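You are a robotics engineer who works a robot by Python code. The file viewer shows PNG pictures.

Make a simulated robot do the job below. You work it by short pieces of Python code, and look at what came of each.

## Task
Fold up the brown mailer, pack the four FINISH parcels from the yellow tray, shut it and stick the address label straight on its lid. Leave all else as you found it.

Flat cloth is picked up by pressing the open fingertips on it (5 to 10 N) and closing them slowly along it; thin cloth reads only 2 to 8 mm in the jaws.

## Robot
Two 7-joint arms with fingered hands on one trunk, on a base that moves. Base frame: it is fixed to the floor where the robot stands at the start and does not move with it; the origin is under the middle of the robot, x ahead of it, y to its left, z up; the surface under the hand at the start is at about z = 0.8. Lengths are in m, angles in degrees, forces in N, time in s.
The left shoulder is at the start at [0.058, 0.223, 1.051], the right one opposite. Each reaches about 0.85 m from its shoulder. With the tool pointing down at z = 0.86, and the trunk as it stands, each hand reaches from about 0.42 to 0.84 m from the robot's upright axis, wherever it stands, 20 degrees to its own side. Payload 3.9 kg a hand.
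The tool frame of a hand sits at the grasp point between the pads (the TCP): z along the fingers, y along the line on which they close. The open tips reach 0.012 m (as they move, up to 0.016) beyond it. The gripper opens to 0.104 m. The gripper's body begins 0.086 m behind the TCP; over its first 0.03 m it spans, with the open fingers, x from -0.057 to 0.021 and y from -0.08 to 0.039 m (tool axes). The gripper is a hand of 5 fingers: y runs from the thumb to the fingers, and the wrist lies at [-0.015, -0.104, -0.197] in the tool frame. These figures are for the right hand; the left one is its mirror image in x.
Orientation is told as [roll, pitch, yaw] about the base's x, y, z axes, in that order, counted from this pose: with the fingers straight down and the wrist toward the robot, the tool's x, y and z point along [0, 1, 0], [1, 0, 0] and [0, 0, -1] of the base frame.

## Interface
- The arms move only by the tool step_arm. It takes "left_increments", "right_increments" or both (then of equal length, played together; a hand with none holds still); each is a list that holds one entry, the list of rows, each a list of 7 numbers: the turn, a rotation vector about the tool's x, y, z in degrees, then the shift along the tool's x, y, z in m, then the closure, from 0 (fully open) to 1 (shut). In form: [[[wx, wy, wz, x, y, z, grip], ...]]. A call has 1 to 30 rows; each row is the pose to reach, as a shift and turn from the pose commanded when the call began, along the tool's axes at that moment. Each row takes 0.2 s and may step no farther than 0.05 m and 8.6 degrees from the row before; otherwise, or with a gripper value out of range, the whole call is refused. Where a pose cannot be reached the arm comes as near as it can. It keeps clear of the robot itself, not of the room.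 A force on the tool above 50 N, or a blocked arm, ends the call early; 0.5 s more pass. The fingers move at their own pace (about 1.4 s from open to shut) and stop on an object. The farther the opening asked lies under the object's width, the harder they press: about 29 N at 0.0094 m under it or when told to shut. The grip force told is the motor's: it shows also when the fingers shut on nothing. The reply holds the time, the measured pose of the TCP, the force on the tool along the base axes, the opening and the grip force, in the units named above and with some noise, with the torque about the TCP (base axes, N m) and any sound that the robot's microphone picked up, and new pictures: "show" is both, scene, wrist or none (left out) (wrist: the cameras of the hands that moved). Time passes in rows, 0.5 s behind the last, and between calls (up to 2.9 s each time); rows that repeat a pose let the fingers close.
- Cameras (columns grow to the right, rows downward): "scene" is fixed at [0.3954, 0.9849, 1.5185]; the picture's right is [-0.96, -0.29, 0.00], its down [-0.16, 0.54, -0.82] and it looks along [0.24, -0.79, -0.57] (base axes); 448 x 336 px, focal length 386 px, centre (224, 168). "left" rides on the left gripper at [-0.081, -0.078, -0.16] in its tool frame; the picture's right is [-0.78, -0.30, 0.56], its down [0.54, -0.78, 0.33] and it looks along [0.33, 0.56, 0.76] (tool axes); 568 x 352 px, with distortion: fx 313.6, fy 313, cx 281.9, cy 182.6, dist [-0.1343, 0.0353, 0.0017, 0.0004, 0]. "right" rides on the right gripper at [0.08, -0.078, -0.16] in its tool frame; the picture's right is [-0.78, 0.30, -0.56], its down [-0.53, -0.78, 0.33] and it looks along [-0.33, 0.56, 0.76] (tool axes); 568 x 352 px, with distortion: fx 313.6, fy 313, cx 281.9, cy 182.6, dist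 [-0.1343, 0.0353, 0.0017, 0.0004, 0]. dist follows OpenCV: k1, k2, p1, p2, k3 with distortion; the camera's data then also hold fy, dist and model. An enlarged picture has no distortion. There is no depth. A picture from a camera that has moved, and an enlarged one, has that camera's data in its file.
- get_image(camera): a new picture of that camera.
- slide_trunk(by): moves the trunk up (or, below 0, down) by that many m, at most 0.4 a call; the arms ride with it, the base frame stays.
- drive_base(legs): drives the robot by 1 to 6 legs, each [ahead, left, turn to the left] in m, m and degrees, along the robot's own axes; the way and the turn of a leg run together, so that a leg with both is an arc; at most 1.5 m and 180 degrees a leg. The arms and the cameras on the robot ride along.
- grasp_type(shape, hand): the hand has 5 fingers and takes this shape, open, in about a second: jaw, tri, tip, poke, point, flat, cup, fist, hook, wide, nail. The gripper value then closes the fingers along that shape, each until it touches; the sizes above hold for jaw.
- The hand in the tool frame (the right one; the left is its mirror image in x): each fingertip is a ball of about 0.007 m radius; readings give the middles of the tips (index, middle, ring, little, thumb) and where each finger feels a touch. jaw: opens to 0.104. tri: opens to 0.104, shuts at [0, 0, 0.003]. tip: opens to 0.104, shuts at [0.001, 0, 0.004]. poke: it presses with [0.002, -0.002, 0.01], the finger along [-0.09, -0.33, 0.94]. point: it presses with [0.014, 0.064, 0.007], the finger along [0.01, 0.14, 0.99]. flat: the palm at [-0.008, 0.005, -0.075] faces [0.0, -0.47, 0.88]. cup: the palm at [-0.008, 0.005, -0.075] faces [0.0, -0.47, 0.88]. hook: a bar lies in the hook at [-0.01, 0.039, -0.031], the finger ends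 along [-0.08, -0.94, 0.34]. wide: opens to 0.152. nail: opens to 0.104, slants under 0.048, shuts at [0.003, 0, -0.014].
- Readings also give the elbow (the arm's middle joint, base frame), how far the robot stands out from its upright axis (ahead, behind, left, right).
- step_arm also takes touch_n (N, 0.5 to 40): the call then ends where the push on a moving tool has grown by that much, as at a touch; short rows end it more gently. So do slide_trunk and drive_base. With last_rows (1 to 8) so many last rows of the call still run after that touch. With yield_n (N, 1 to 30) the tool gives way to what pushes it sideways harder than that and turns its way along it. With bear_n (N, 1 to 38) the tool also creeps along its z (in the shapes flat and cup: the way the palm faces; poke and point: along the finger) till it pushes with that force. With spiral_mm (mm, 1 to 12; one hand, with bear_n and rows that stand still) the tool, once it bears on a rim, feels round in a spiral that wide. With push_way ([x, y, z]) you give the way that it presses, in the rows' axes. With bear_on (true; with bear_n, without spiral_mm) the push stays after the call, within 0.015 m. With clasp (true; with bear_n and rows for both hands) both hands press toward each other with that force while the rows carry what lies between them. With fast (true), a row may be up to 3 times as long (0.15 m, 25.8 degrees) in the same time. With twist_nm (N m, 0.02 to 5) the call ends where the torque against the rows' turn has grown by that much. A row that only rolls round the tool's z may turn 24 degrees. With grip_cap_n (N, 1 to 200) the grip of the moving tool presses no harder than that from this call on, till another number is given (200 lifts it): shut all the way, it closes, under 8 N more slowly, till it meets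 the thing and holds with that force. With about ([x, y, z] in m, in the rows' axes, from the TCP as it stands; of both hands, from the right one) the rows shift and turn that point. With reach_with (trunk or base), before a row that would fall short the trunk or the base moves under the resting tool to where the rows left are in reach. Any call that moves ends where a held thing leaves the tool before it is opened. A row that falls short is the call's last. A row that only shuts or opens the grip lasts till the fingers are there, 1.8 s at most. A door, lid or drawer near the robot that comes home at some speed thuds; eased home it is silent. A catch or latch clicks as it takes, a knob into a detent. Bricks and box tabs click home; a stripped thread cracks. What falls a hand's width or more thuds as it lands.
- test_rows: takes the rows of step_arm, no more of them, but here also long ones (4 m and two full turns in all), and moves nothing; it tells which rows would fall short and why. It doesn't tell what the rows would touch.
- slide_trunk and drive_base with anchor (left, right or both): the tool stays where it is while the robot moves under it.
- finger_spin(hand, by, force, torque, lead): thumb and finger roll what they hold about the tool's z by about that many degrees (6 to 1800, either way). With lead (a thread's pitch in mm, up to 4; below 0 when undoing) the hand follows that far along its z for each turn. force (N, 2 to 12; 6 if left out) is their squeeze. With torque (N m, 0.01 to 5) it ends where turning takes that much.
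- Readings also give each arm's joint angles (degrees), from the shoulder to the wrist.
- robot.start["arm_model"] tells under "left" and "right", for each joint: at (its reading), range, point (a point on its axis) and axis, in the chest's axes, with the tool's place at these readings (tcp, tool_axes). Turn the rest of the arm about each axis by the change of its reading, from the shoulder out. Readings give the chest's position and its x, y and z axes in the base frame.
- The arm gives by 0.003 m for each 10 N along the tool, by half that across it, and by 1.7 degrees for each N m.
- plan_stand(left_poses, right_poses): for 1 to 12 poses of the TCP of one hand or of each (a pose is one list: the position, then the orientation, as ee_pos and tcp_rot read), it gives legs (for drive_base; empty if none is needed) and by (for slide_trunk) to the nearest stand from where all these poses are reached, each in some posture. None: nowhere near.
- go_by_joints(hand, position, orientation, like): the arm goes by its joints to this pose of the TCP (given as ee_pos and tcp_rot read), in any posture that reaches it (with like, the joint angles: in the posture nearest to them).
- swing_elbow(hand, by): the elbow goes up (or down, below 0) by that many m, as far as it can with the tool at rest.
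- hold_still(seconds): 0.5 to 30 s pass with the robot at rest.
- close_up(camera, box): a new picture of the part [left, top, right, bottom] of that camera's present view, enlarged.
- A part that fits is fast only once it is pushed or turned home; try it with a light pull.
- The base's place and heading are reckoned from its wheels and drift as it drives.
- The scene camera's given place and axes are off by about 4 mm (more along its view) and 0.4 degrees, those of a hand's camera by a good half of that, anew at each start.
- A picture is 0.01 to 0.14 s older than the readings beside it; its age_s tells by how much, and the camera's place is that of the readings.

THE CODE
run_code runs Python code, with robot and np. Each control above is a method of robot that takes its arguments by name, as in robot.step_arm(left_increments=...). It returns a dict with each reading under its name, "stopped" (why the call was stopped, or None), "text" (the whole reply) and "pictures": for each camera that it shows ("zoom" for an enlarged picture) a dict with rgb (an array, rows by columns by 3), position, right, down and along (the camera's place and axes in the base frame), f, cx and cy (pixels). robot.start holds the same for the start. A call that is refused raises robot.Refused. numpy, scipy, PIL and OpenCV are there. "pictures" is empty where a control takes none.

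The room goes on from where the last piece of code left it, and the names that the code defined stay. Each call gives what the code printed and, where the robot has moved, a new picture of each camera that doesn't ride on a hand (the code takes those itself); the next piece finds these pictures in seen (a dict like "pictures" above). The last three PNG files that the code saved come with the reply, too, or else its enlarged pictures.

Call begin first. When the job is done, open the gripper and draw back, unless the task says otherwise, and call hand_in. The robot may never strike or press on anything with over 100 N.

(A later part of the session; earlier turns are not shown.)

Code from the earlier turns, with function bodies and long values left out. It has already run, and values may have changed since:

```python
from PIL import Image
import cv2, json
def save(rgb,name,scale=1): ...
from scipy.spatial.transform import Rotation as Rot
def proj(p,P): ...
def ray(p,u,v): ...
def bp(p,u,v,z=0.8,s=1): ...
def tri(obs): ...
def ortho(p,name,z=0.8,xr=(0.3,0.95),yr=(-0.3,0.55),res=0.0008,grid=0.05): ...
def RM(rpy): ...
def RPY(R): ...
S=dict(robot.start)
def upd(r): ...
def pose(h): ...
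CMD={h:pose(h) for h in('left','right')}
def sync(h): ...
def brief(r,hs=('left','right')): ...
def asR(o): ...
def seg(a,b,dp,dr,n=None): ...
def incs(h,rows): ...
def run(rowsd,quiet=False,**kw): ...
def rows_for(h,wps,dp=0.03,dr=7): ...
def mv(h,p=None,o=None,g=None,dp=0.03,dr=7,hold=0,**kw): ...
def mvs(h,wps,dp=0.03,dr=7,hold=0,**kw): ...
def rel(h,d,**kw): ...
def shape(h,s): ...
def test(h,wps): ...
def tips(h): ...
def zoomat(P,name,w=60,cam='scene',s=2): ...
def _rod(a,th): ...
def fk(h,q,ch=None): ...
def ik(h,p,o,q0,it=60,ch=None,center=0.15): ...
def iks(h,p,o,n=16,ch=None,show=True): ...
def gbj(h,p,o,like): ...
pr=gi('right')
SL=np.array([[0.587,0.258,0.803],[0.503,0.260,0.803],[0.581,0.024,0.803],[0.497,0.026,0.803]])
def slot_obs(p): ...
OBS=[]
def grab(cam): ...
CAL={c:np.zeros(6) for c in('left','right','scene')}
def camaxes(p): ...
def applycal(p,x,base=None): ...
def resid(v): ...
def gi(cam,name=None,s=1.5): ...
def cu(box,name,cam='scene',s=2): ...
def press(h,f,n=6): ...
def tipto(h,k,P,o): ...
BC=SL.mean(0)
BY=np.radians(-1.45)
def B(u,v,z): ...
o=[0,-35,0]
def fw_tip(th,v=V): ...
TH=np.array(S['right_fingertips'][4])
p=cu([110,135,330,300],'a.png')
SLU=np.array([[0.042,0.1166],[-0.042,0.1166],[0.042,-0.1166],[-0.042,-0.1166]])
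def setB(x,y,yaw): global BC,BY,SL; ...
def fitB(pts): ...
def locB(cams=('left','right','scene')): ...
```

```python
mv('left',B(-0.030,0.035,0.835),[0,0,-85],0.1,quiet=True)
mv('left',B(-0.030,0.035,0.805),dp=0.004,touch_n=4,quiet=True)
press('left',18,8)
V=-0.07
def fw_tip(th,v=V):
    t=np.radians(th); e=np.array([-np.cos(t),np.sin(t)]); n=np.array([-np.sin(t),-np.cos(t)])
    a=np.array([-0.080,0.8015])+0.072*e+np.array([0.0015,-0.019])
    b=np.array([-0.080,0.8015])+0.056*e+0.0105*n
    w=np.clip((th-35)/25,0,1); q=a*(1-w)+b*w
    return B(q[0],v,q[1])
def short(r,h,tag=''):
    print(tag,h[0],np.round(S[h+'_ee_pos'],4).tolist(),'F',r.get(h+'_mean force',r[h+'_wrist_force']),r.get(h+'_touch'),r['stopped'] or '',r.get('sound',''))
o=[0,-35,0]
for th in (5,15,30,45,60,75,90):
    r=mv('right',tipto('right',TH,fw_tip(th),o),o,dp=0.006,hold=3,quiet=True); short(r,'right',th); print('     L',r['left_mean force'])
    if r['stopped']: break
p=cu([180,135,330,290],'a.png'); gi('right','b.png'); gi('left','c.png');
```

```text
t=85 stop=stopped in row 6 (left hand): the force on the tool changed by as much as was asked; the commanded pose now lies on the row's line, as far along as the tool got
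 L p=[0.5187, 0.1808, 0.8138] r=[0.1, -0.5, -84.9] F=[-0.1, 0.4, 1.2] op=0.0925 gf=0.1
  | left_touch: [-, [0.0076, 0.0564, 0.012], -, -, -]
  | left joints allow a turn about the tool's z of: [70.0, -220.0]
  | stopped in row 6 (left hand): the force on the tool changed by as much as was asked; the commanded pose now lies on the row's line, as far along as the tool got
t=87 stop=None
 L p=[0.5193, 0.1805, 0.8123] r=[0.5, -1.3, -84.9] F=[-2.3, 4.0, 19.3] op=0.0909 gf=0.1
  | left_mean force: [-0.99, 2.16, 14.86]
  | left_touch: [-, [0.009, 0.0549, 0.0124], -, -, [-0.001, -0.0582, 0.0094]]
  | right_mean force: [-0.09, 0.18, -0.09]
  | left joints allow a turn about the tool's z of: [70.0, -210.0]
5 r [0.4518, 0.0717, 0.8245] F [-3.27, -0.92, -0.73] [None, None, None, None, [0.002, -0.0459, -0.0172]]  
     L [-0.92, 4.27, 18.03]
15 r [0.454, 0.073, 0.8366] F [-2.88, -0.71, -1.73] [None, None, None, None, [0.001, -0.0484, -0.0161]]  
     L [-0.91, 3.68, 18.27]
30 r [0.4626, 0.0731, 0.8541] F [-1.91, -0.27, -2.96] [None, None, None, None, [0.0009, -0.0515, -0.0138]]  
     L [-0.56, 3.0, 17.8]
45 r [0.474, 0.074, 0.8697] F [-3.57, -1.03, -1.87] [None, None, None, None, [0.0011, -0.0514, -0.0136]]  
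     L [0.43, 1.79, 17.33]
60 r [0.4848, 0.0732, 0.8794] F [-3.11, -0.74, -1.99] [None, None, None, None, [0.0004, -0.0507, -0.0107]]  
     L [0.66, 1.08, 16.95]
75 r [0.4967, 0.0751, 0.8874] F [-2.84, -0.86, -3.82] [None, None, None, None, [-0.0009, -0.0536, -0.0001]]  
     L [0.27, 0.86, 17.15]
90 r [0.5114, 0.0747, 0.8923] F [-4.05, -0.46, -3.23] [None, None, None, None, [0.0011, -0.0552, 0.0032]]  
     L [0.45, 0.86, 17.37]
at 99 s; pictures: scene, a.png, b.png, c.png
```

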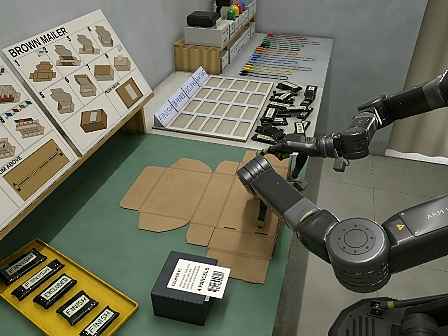

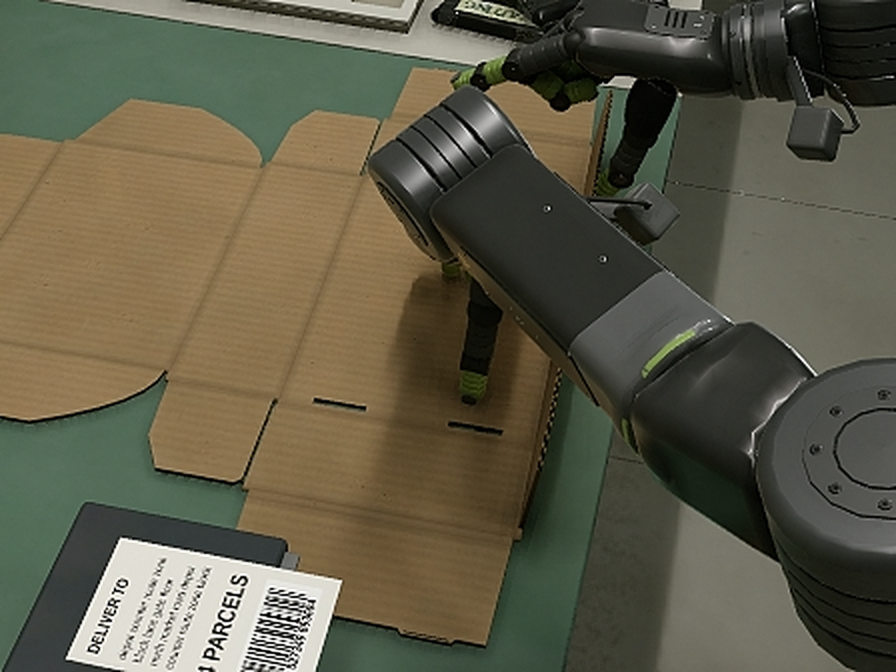

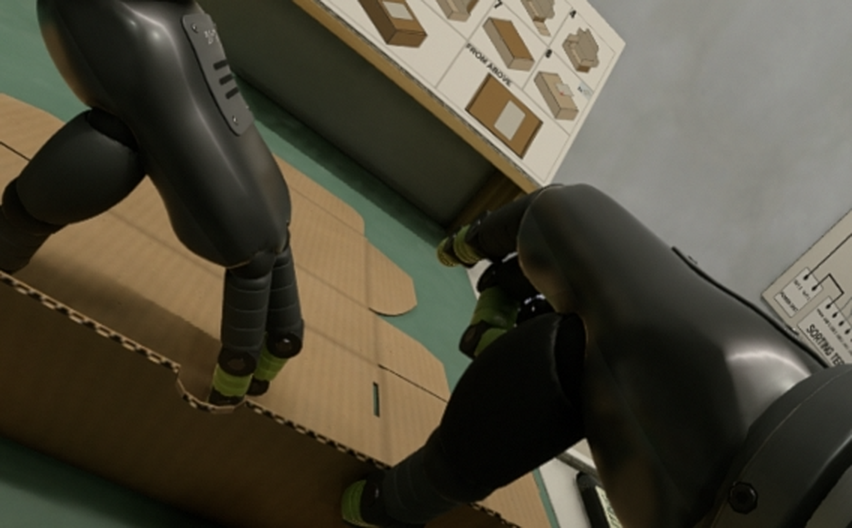

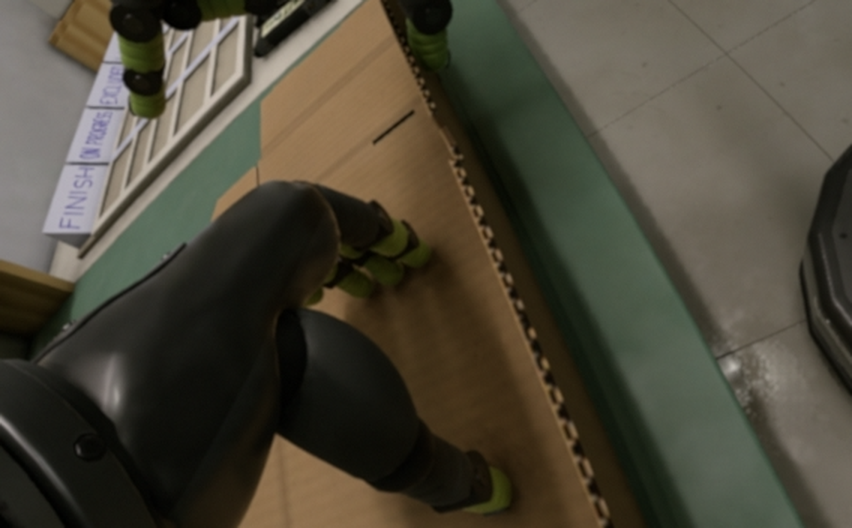

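```python
for th in (100,110):
    r=mv('right',tipto('right',TH,fw_tip(th),o),o,dp=0.005,hold=3,quiet=True); short(r,'right',th); print('     L',r['left_mean force'],r.get('left_touch'))
pa=gi('left')
for th in (100,90,80,70):
    r=mv('right',tipto('right',TH,fw_tip(th),o),o,dp=0.005,hold=3,quiet=True); short(r,'right',th)
pb=gi('left')
save(np.hstack([pa['rgb'],pb['rgb']]),'a.png')
def rect(p,name,c,yaw,ur,vr,res=0.0005,z=0.803,grid=0.02):
    q=dict(p); Rz=Rot.from_euler('z',-yaw,degrees=True).as_matrix()
    q['position']=Rz@(p['position']-np.array([c[0],c[1],0]))
    for k in('right','down','along'): q[k]=Rz@p[k]
    return ortho(q,name,z=z,xr=ur,yr=vr,res=res,grid=grid)
rect(applycal(pr,CAL['right']),'b.png',(0.5424,0.1446),-1.45,(-0.1,0.4),(-0.3,0.3),res=0.0005);
rect(applycal(robot.start['pictures']['scene'],CAL['scene']) if 0 else applycal(OBS[7][1],CAL[OBS[7][0]]),'c.png',(0.5424,0.1446),-1.45,(-0.17,0.2),(-0.3,0.3),res=0.0005);
```

```text
100 r [0.5205, 0.0765, 0.8941] F [-3.55, 0.32, -1.68] [None, None, None, None, [-0.0003, -0.0552, 0.0036]]  
     L [0.57, 0.13, 17.61] [None, [0.0075, 0.056, 0.0113], None, None, [-0.0021, -0.058, 0.0086]]
110 r [0.5312, 0.0758, 0.8946] F [-3.94, -0.3, -1.25] [None, None, None, None, [-0.0002, -0.0556, 0.0058]]  
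     L [0.32, -0.42, 17.68] [None, [0.0086, 0.0564, 0.0114], None, None, [-0.0018, -0.0585, 0.009]]
100 r [0.5216, 0.0763, 0.8956] F [-2.71, -0.29, -0.92] [None, None, None, None, [0.0011, -0.0531, 0.0042]]  
90 r [0.5129, 0.0758, 0.8936] F [-1.59, -0.54, -0.07] [None, None, None, None, [0.0013, -0.0523, 0.004]]  
80 r [0.5046, 0.0754, 0.8919] F [-0.8, 0.05, 0.08] [None, None, None, None, [0.0011, -0.0505, 0.0029]]  
70 r [0.4956, 0.0737, 0.8852] F [-0.04, 0.24, -0.12] None
at 108 s; pictures: scene, a.png, b.png, c.png
```

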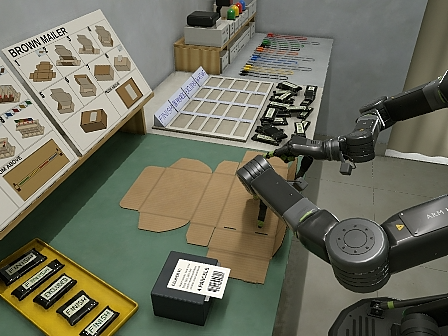

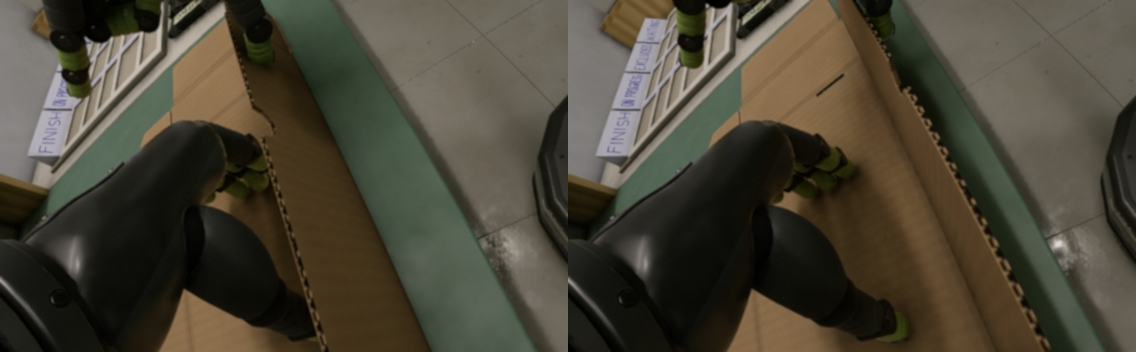

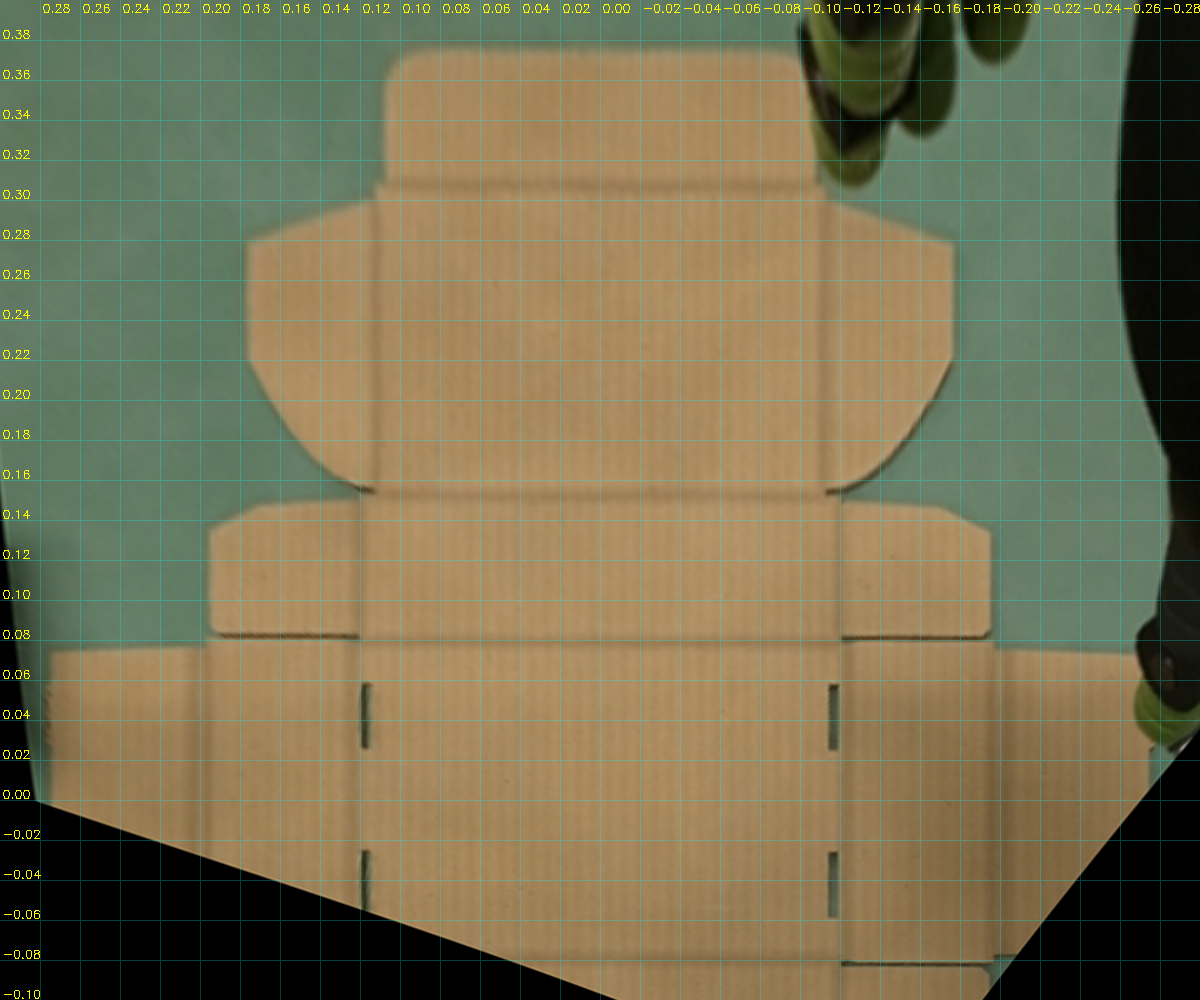

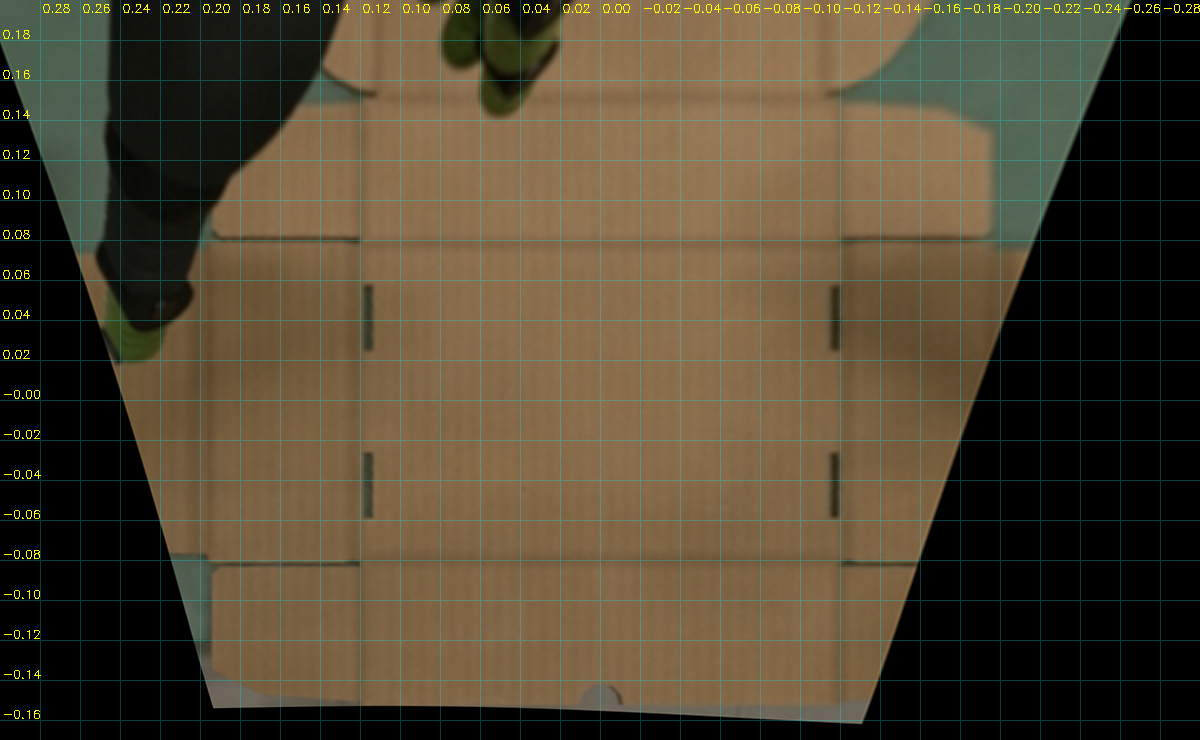

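```python
def mir(P): return [(u,-v) for u,v in P]
PAN={ # name:(parent, hinge point(u,v), outward dir(u,v), polygon)
'base':(None,None,None,[(-.079,-.1235),(.079,-.1235),(.079,.1235),(-.079,.1235)]),
'F':('base',(-.079,0),(-1,0),[(-.079,-.12),(-.152,-.12),(-.152,-.01),(-.142,0),(-.152,.01),(-.152,.12),(-.079,.12)]),
'K':('base',(.079,0),(1,0),[(.079,-.12),(.153,-.12),(.153,.12),(.079,.12)]),
'lid':('K',(.153,0),(1,0),[(.153,-.1125),(.307,-.1125),(.307,.1125),(.153,.1125)]),
'T':('lid',(.307,0),(1,0),[(.307,-.108),(.36,-.108),(.371,-.103),(.375,-.093),(.375,.093),(.371,.103),(.36,.108),(.307,.108)])}
ear=[(.082,.12),(.082,.192),(.085,.195),(.135,.195),(.147,.17),(.149,.12)]
for s,n in((1,'L'),(-1,'R')):
    m=(lambda P:P) if s>0 else mir
    PAN['eK'+n]=('K',(0,s*.12),(0,s),m(ear)); PAN['eF'+n]=('F',(0,s*.12),(0,s),m([(-u,v) for u,v in ear]))
    PAN['w'+n]=('lid',(0,s*.1125),(0,s),m([(.154,.1125),(.16,.13),(.175,.148),(.195,.162),(.222,.176),(.279,.176),(.301,.1125)]))
    PAN['S'+n]=('base',(0,s*.1235),(0,s),m([(-.08,.1235),(-.08,.1965),(.08,.1965),(.08,.1235)]))
    PAN['P'+n]=('S'+n,(0,s*.1965),(0,s),m([(-.077,.1965),(-.077,.2035),(.077,.2035),(.077,.1965)]))
    PAN['I'+n]=('P'+n,(0,s*.2035),(0,s),m([(-.076,.2035),(-.074,.274),(.074,.274),(.076,.2035)]))
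A={k:0. for k in PAN}; BT=[np.eye(3)]
def xf(k,A):
    par,hp,d,poly=PAN[k]
    if par is None: return Rot.from_euler('z',BY).as_matrix()@BT[0],np.array([BC[0],BC[1],BC[2]-0.0015])
    R,t=xf(par,A); ax=np.cross([d[0],d[1],0],[0,0,1.]); Ri=_rod(ax,np.radians(A[k])); p=np.array([hp[0],hp[1],0])
    return R@Ri,t+R@(p-Ri@p)
def W(k,u,v,n=0,**kw):
    R,t=xf(k,{**A,**kw}); return R@np.array([u,v,n])+t
def overlay(p,name=None,s=2,keys=None,**kw):
    im=np.ascontiguousarray(np.array(Image.fromarray(p['rgb']).resize((int(p['rgb'].shape[1]*s),int(p['rgb'].shape[0]*s)),Image.LANCZOS)))
    for k in keys or PAN:
        R,t=xf(k,{**A,**kw}); P=np.array([R@np.array([u,v,0])+t for u,v in PAN[k][3]])
        Q=np.concatenate([np.linspace(P[i],P[(i+1)%len(P)],12) for i in range(len(P))])
        d=Q-p['position']; z=d@p['along']; ok=(z>0.02)&(np.linalg.norm(d,axis=1)<2.0*z)
        uv=(proj(p,Q)+.5)*s-.5
        for i in range(len(Q)-1):
            if ok[i] and ok[i+1]: cv2.line(im,tuple(int(x*16) for x in uv[i]),tuple(int(x*16) for x in uv[i+1]),(255,0,255) if k[0] in 'ewT' else (0,255,255),1,cv2.LINE_AA,4)
    if name: save(im,name)
    return im
def angle_from(p,k,uvpt,px,s=1,rng=(-20,200),**kw):
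    # uvpt: one point or a segment on panel k; px: pixel on it
    q=(np.array(px)+.5)/s-.5; pts=np.linspace(uvpt[0],uvpt[1],60) if np.ndim(uvpt)==2 else [uvpt]; res=[]
    for a in np.arange(rng[0],rng[1],0.5):
        R,t=xf(k,{**A,**kw,k:a}); P=np.c_[np.array(pts),np.zeros(len(pts))]@R.T+t
        res.append((np.linalg.norm(proj(p,P)-q,axis=1).min(),a))
    e,a=min(res); return a,round(e,1)
print(angle_from(pa,'F',(-.142,0),(272,126)),angle_from(pb,'F',(-.142,0),(903-568,92)))
overlay(pa,'a.png',F=105); overlay(pb,'b.png',F=72);
```

```text
(np.float64(100.5), np.float64(0.1)) (np.float64(68.0), np.float64(3.5))
at 108 s; pictures: a.png, b.png
```

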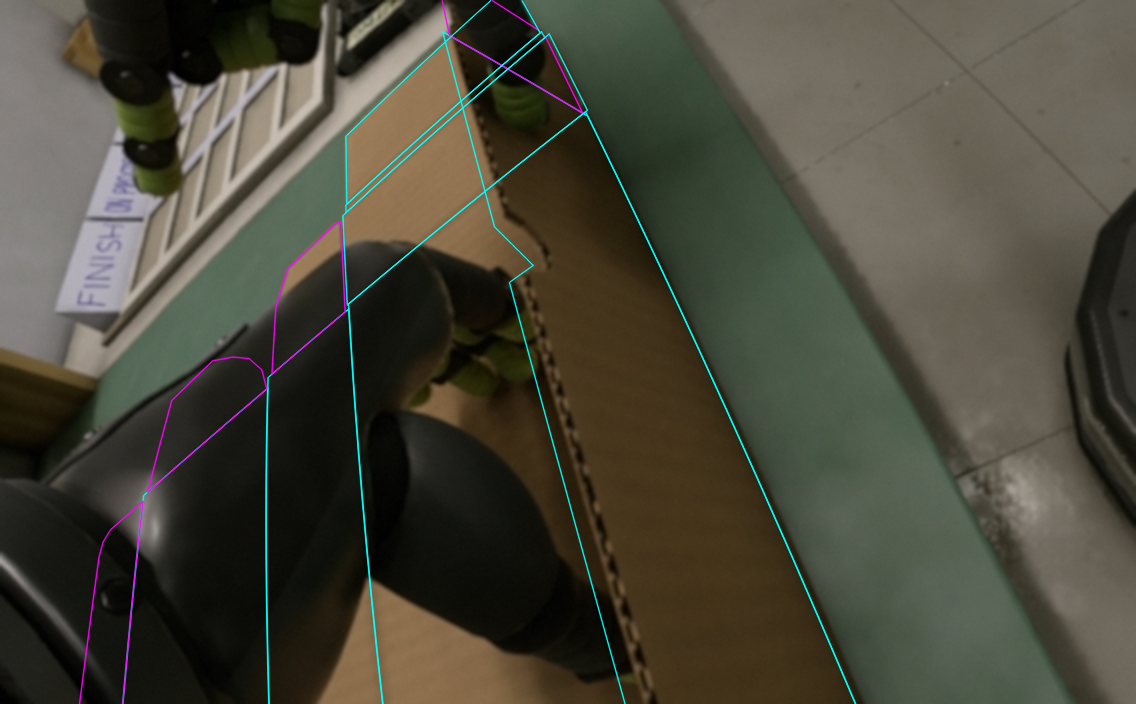

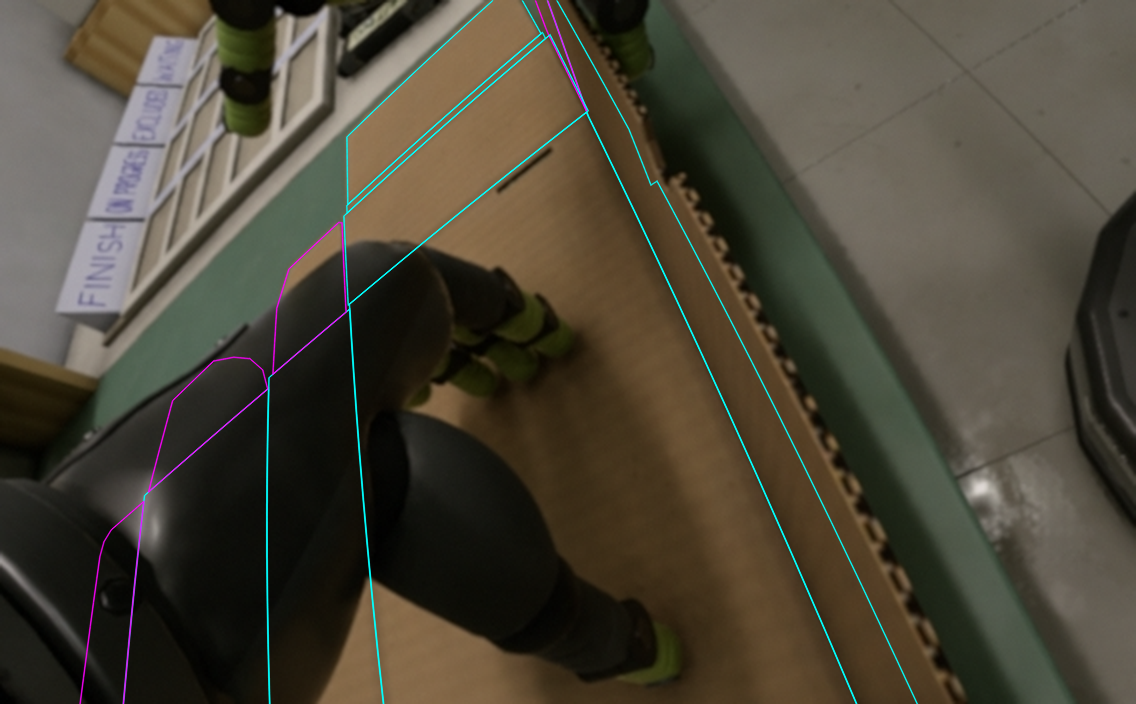

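```python
def hold(h,P,yaw,g=0.1,f=18,lift=0.02,pitch=0):
    p=CMD[h][0]
    if p[2]<0.83: mv(h,[p[0],p[1],0.815+lift],dp=0.01,quiet=True)
    mv(h,[P[0],P[1],0.83],[0,pitch,yaw],g,dp=0.02,quiet=True)
    r=run({h:rows_for(h,[([P[0],P[1],0.803],)],0.004)},touch_n=4,quiet=True)
    press(h,f,8)
_run=run
def run(rowsd,quiet=False,**kw):
    import io,contextlib
    if quiet and 'touch_n' in kw:
        with contextlib.redirect_stdout(io.StringIO()): return _run(rowsd,quiet,**kw)
    return _run(rowsd,quiet,**kw)
hold('left',B(0.012,0.035,0),-85)
def fw_tip(th,v=V): return W('F',-0.079-0.057,v,-0.0105,F=th)
for th in (85,100,115,125,134):
    r=mv('right',tipto('right',TH,fw_tip(th),o),o,dp=0.005,hold=3,quiet=True); short(r,'right',th); print('     L',r['left_mean force'],r.get('left_touch'))
pa=gi('left')
for th in (120,105,90,75):
    r=mv('right',tipto('right',TH,fw_tip(th),o),o,dp=0.005,hold=3,quiet=True); short(r,'right',th)
pb=gi('left')
overlay(pa,'a.png',F=125,keys=['base','F','SR','IR']); overlay(pb,'b.png',F=88,keys=['base','F','SR','IR']);
```

```text
t=114 stop=None
 L p=[0.5624, 0.1823, 0.8142] r=[0.1, -0.9, -85.0] F=[-2.0, 4.3, 18.4] op=0.0932 gf=0.0
  | left_mean force: [-1.29, 2.0, 14.54]
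  | left_touch: [-, [0.0094, 0.0549, 0.0123], -, -, [0.0002, -0.0557, 0.0096]]
  | right_mean force: [0.09, -0.14, 0.13]
  | left joints allow a turn about the tool's z of: [30.0, -120.0]
85 r [0.509, 0.0752, 0.8935] F [-1.32, -0.42, -0.75] [None, None, None, None, [0.001, -0.0532, 0.0024]]  
     L [-3.03, 4.37, 18.05] [None, [0.0092, 0.0546, 0.011], None, None, [0.0001, -0.0543, 0.0099]]
100 r [0.5238, 0.0744, 0.8954] F [-2.69, -0.53, -1.14] [None, None, None, None, [0.0005, -0.0553, 0.0057]]  
     L [-1.79, 3.99, 18.05] [None, [0.0093, 0.0564, 0.0107], None, None, [0.0006, -0.0552, 0.0103]]
115 r [0.538, 0.0775, 0.8938] F [-3.5, -0.85, -0.75] [None, None, None, None, [0.0014, -0.0561, 0.0062]]  
     L [-0.69, 2.63, 16.98] [None, [0.0093, 0.0563, 0.0108], None, None, [-0.0002, -0.0548, 0.0093]]
125 r [0.547, 0.0774, 0.8913] F [-3.67, -0.37, 0.42] [None, None, None, None, [0.0003, -0.056, 0.0058]]  
     L [-0.09, 2.55, 17.27] [None, [0.0093, 0.0556, 0.0125], None, None, [0.0003, -0.0553, 0.0101]]
134 r [0.5545, 0.0779, 0.8858] F [-4.81, 0.16, 1.01] [None, None, None, None, [0.0009, -0.0575, 0.0062]]  
     L [-0.01, 1.66, 17.01] [None, [0.009, 0.0564, 0.0111], None, None, [-0.0006, -0.0546, 0.0103]]
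120 r [0.5434, 0.0765, 0.8929] F [-2.38, 0.25, -0.12] [None, None, None, None, [0.001, -0.0537, 0.0067]]  
105 r [0.5285, 0.0758, 0.8956] F [-0.85, 0.25, 0.48] [None, None, None, None, [0.001, -0.0516, 0.007]]  
90 r [0.5144, 0.0736, 0.8942] F [-0.21, 0.23, -0.03] None  
75 r [0.4992, 0.0741, 0.8892] F [-0.03, -0.19, -0.05] None
at 128 s; pictures: scene, a.png, b.png
```

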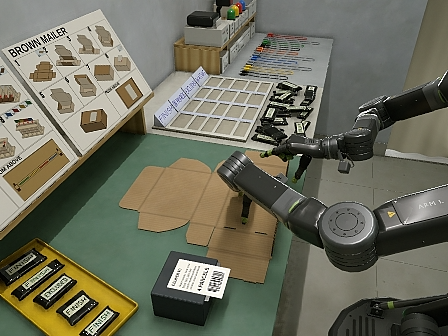

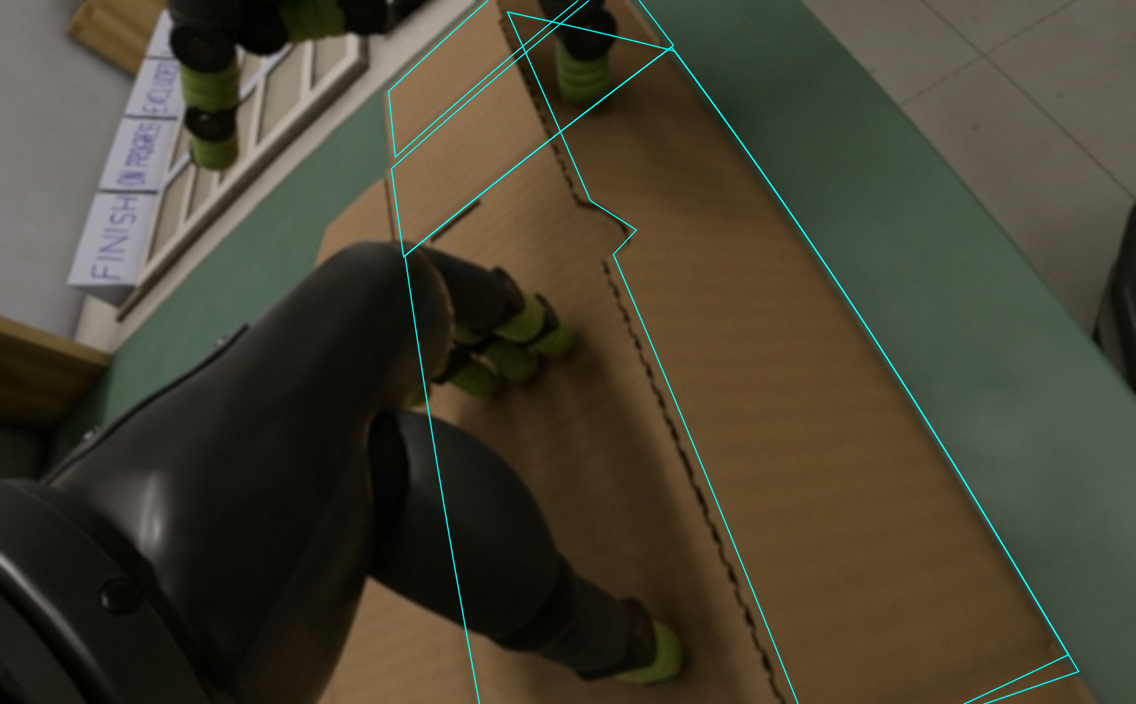

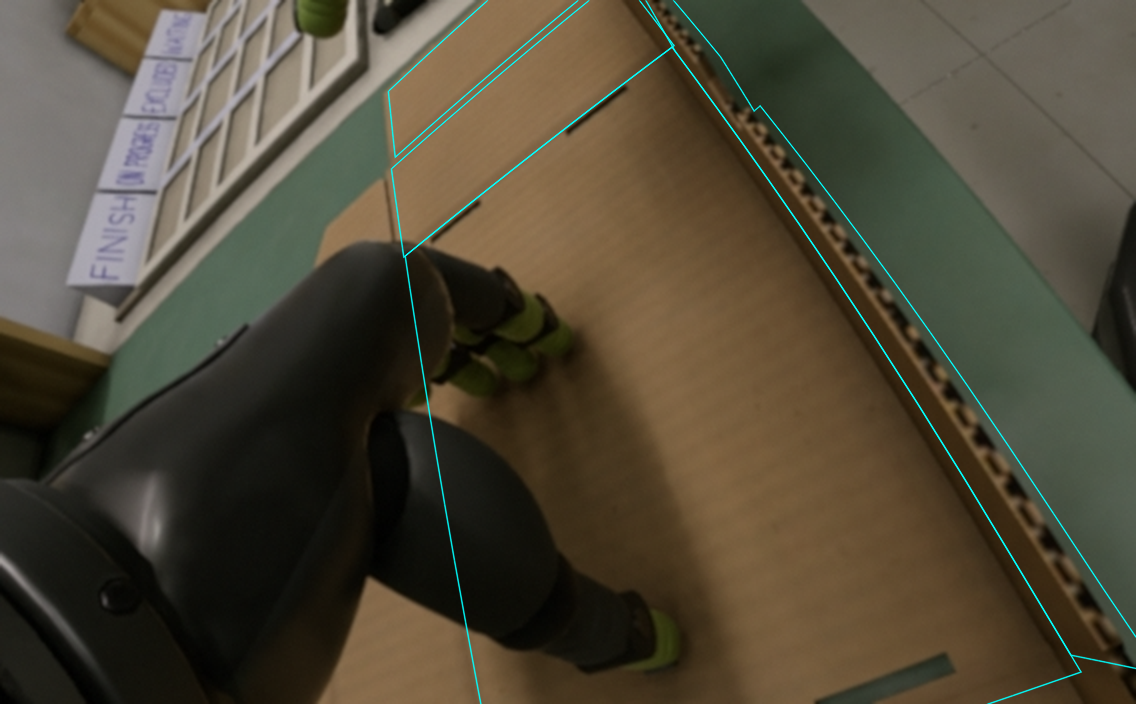

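```python
A['F']=90
mv('right',tipto('right',TH,[0.40,0.07,0.92],o),o,quiet=True)
for P,oo in [([0.38,-0.15,0.85],[0,-20,60]),([0.36,-0.15,0.80],[0,-10,60]),([0.33,-0.2,0.80],[0,-10,50])]:
    test('right',[(P,oo)])
```

```text
every row is in reach
right fingertips at the last pose, as now bent (base frame): [[0.408, -0.1, 0.869], [0.379, -0.169, 0.894], [0.389, -0.183, 0.9], [0.397, -0.191, 0.907], [0.354, -0.196, 0.829]]
every row is in reach
right fingertips at the last pose, as now bent (base frame): [[0.39, -0.099, 0.809], [0.363, -0.163, 0.847], [0.374, -0.175, 0.854], [0.383, -0.182, 0.861], [0.332, -0.199, 0.789]]
every row is in reach
right fingertips at the last pose, as now bent (base frame): [[0.368, -0.155, 0.809], [0.331, -0.213, 0.847], [0.339, -0.227, 0.854], [0.346, -0.236, 0.861], [0.294, -0.243, 0.789]]
at 129 s; pictures: scene
```

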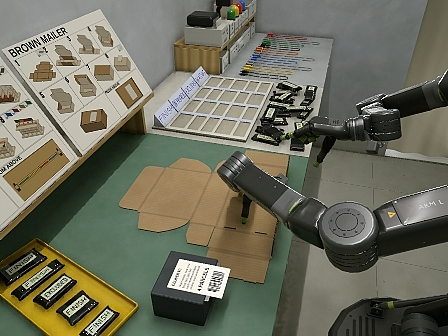

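```python
mvs('right',[([0.38,-0.15,0.93],[0,-20,60]),([0.33,-0.2,0.85],[0,-10,55])],quiet=True)
p1=gi('right','a.png')
mv('right',[0.33,-0.22,0.78],[0,-15,60])
p2=gi('right','b.png')
cu([300,224,448,336],'c.png');
```

```text
t=134 stop=None
 R p=[0.331, -0.2189, 0.7813] r=[-0.2, -15.2, 60.0] F=[-0.3, 0.6, -0.2] op=0.0984 gf=0.0
  | left_touch: [-, [0.0084, 0.0563, 0.0116], -, -, [-0.0017, -0.0511, 0.0095]]
  | right joints allow a turn about the tool's z of: [50.0, -150.0]
at 134 s; pictures: scene, a.png, b.png, c.png
```

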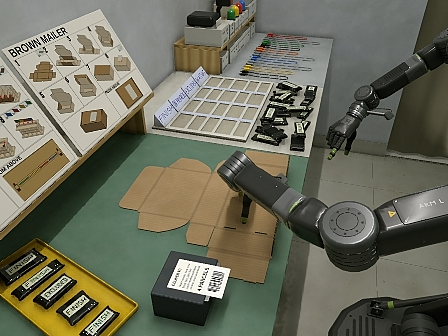

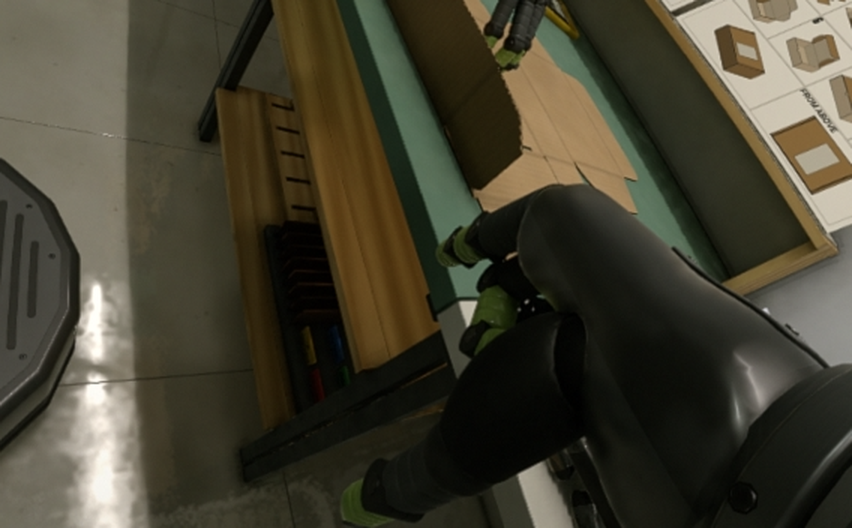

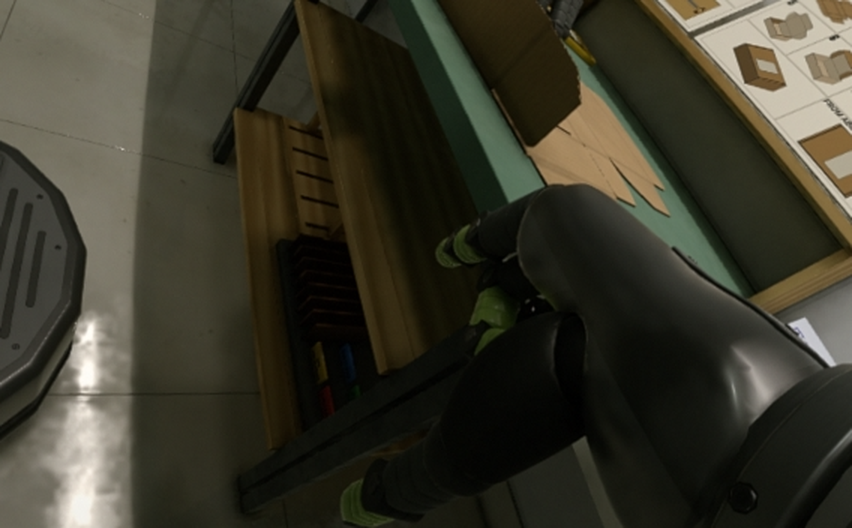

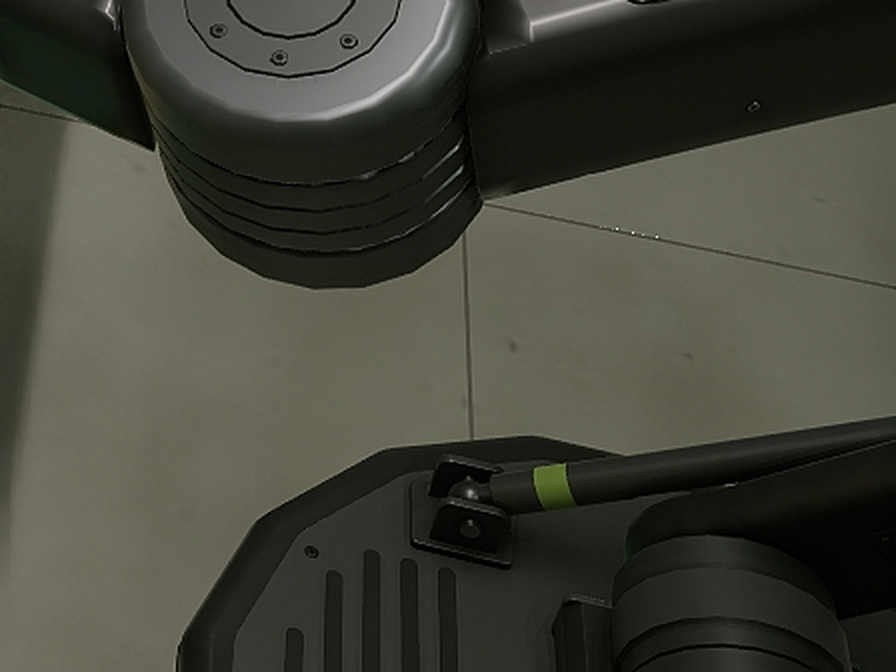

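```python
print('low shelf corner',tri([(p1,217,90,1.5),(p2,235,110,1.5)]))
print('leg foot',tri([(p1,203,140,1.5),(p2,218,162,1.5)]),bp(p1,203,140,0,1.5))
print('right foot',bp(p1,242,480,0,1.5))
print('upper shelf corner',tri([(p1,358,372,1.5),(p2,380,372,1.5)]))
print('base front',tri([(p1,78,258,1.5),(p2,86,250,1.5)]), [bp(p1,78,300,z,1.5).round(3) for z in(0.15,0.2,0.25,0.3)])
print('screw',tri([(p1,52,257,1.5),(p2,58,247,1.5)]))
mv('right',[0.36,-0.2,0.95],[0,-15,60],quiet=True);
```

```text
low shelf corner (array([0.5321, 0.6753, 0.2066]), array([0.0004, 0.0004]))
leg foot (array([0.5518, 0.6685, 0.035 ]), array([0.0016, 0.0016])) [ 5.62790584e-01  7.02029723e-01 -1.11022302e-16]
right foot [ 0.54923268 -0.17530236  0.        ]
upper shelf corner (array([ 0.5299, -0.1143,  0.5178]), array([0.001, 0.001]))
base front (array([0.2533, 0.1517, 0.2938]), array([0.0003, 0.0003])) [array([0.263, 0.152, 0.15 ]), array([0.26 , 0.128, 0.2  ]), array([0.256, 0.105, 0.25 ]), array([0.253, 0.082, 0.3  ])]
screw (array([0.2202, 0.1571, 0.2837]), array([0.0001, 0.0001]))
at 136 s; pictures: scene
```

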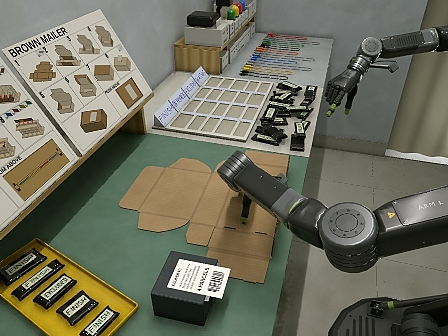

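```python
rel('left',[0,0,0.12],dp=0.02,quiet=True)
mv('left',[0.50,0.27,0.96],[0,0,-60],quiet=True)
r=upd(robot.drive_base(legs=[[0.13,0,0]])); brief(r); print(S['robot x, y, heading']); sync('left');sync('right')
shape('right','nail'); TH=np.array(S['right_fingertips'][4]); print(S['right_fingertips'])
o=[0,-45,30]
mv('right',tipto('right',TH,[0.66,0.09,0.95],o),o,hold=2)
zoomat(tips('right')[4],'a.png',90,'left'); zoomat(tips('right')[4],'b.png',60,'scene'); locB(('left','right'))
gi('left','c.png');
```

```text
t=141 stop=None
 L p=[0.6352, 0.2646, 0.9517] r=[0.5, 2.5, -60.1] F=[0.9, 0.3, 0.9] op=0.0952 gf=0.1
 R p=[0.4945, -0.1978, 0.951] r=[-0.2, -15.0, 60.0] F=[0.2, 0.1, -0.4] op=0.0984 gf=0.1
[0.1304, 0.1436, -0.0]
[[-0.0007, 0.0584, 0.0014], [-0.0091, -0.0028, -0.0462], [-0.0246, -0.0073, -0.0551], [-0.0361, -0.0084, -0.0619], [-0.0002, -0.0587, 0.0027]]
t=146 stop=None
 R p=[0.6919, 0.1092, 0.9941] r=[-0.4, -45.0, 30.1] F=[0.3, 0.1, 0.6] op=0.0984 gf=0.0
  | left_mean force: [-0.14, 0.03, 0.07]
  | right_mean force: [0.23, -0.15, 0.26]
  | right joints allow a turn about the tool's z of: [100.0, -40.0]
left [0, 2]; right []; B [0.5564 0.1446] 2.89 res [0.0003 0.0003]
at 146 s; pictures: scene, a.png, b.png, c.png
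```

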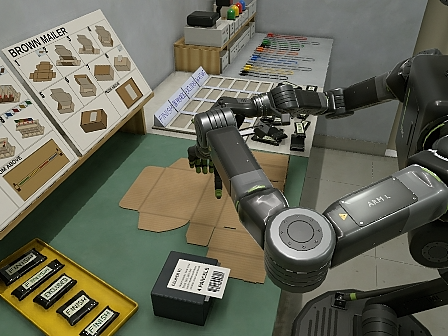

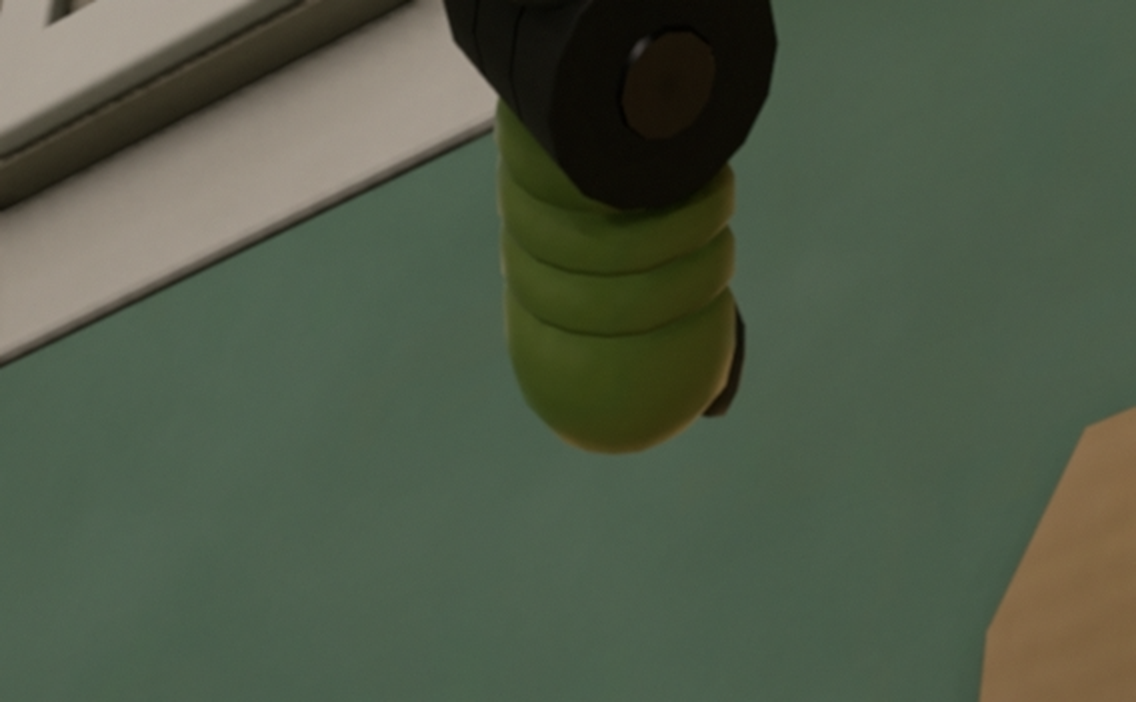

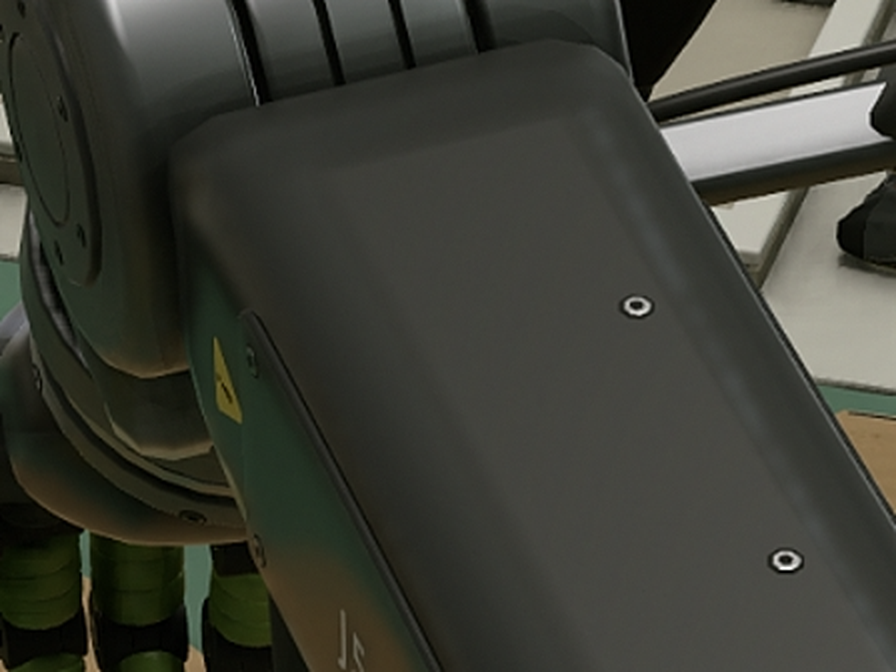

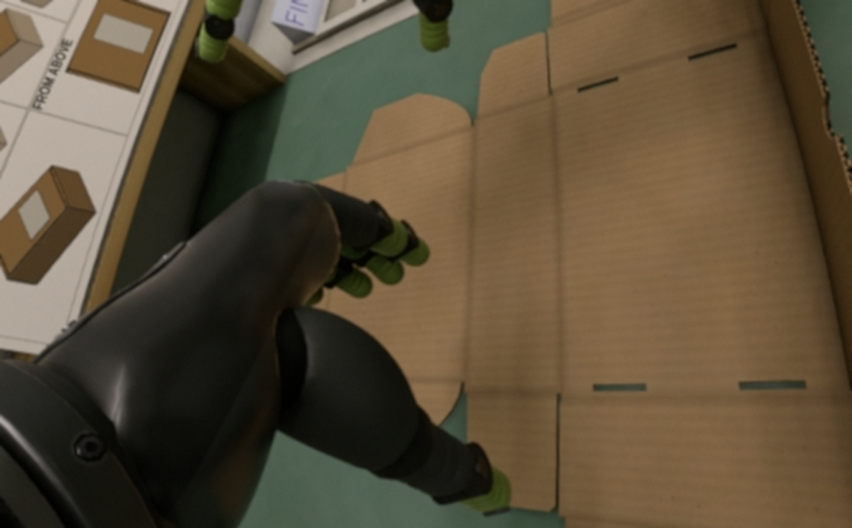

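```python
mv('left',[0.60,0.42,1.0],[0,0,-50],quiet=True)
mv('right',[0.72,0.12,0.93],[0,0,10],quiet=True)
ims=[]
for g in (0.0,0.5,0.62,0.72,0.85,1.0):
    r=mv('right',g=g,hold=4,quiet=True); print(g,S['right_opening'],S['right_fingertips'][0],S['right_fingertips'][4])
    ims.append(zoomat(pose('right')[0]+[0,0,0.03],None,75,'scene')['rgb'])
save(np.vstack([np.hstack(ims[:3]),np.hstack(ims[3:])]),'a.png')
```

```text
0.0 0.0984 [-0.0007, 0.0584, 0.0014] [-0.0002, -0.0587, 0.0027]
0.5 0.0515 [0.0006, 0.0325, -0.011] [0.0004, -0.0339, -0.0119]
0.62 0.0402 [0.0015, 0.0269, -0.0141] [0.0016, -0.0278, -0.0152]
0.72 0.0277 [0.001, 0.0207, -0.0127] [0.0016, -0.0225, -0.0146]
0.85 0.0154 [0.0025, 0.0146, -0.0147] [0.0036, -0.0157, -0.0151]
1.0 0.0 [0.0041, 0.0034, -0.0146] [0.0028, -0.0061, -0.0147]
at 160 s; pictures: scene, a.png
```

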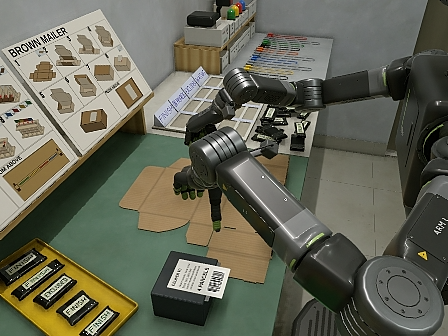

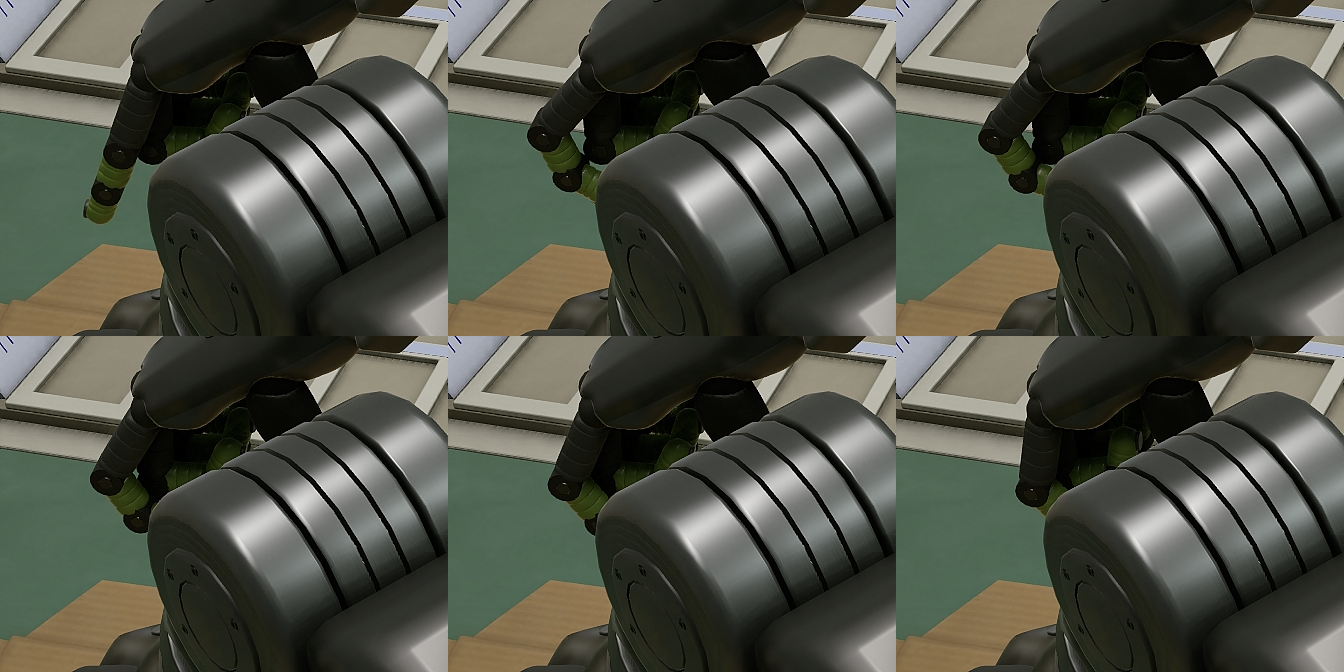

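```python
mv('left',[0.60,0.30,0.93],[0,-10,-55],quiet=True)
mv('right',[0.66,0.08,0.90],[0,0,10],0.55,hold=3,quiet=True)
ims=[]
for g in (0.55,0.75):
    r=mv('right',g=g,hold=4,quiet=True); print(g,S['right_opening'],S['right_fingertips'][0],S['right_fingertips'][4])
    ims.append(zoomat(pose('right')[0]+[0,0,0.03],None,190,'left')['rgb'])
save(np.vstack(ims),'a.png',1.5)
```

```text
0.55 0.046 [0.0009, 0.031, -0.0141] [0.001, -0.0311, -0.0147]
0.75 0.0253 [0.002, 0.0204, -0.0141] [0.002, -0.0207, -0.0139]
at 167 s; pictures: scene, a.png
```

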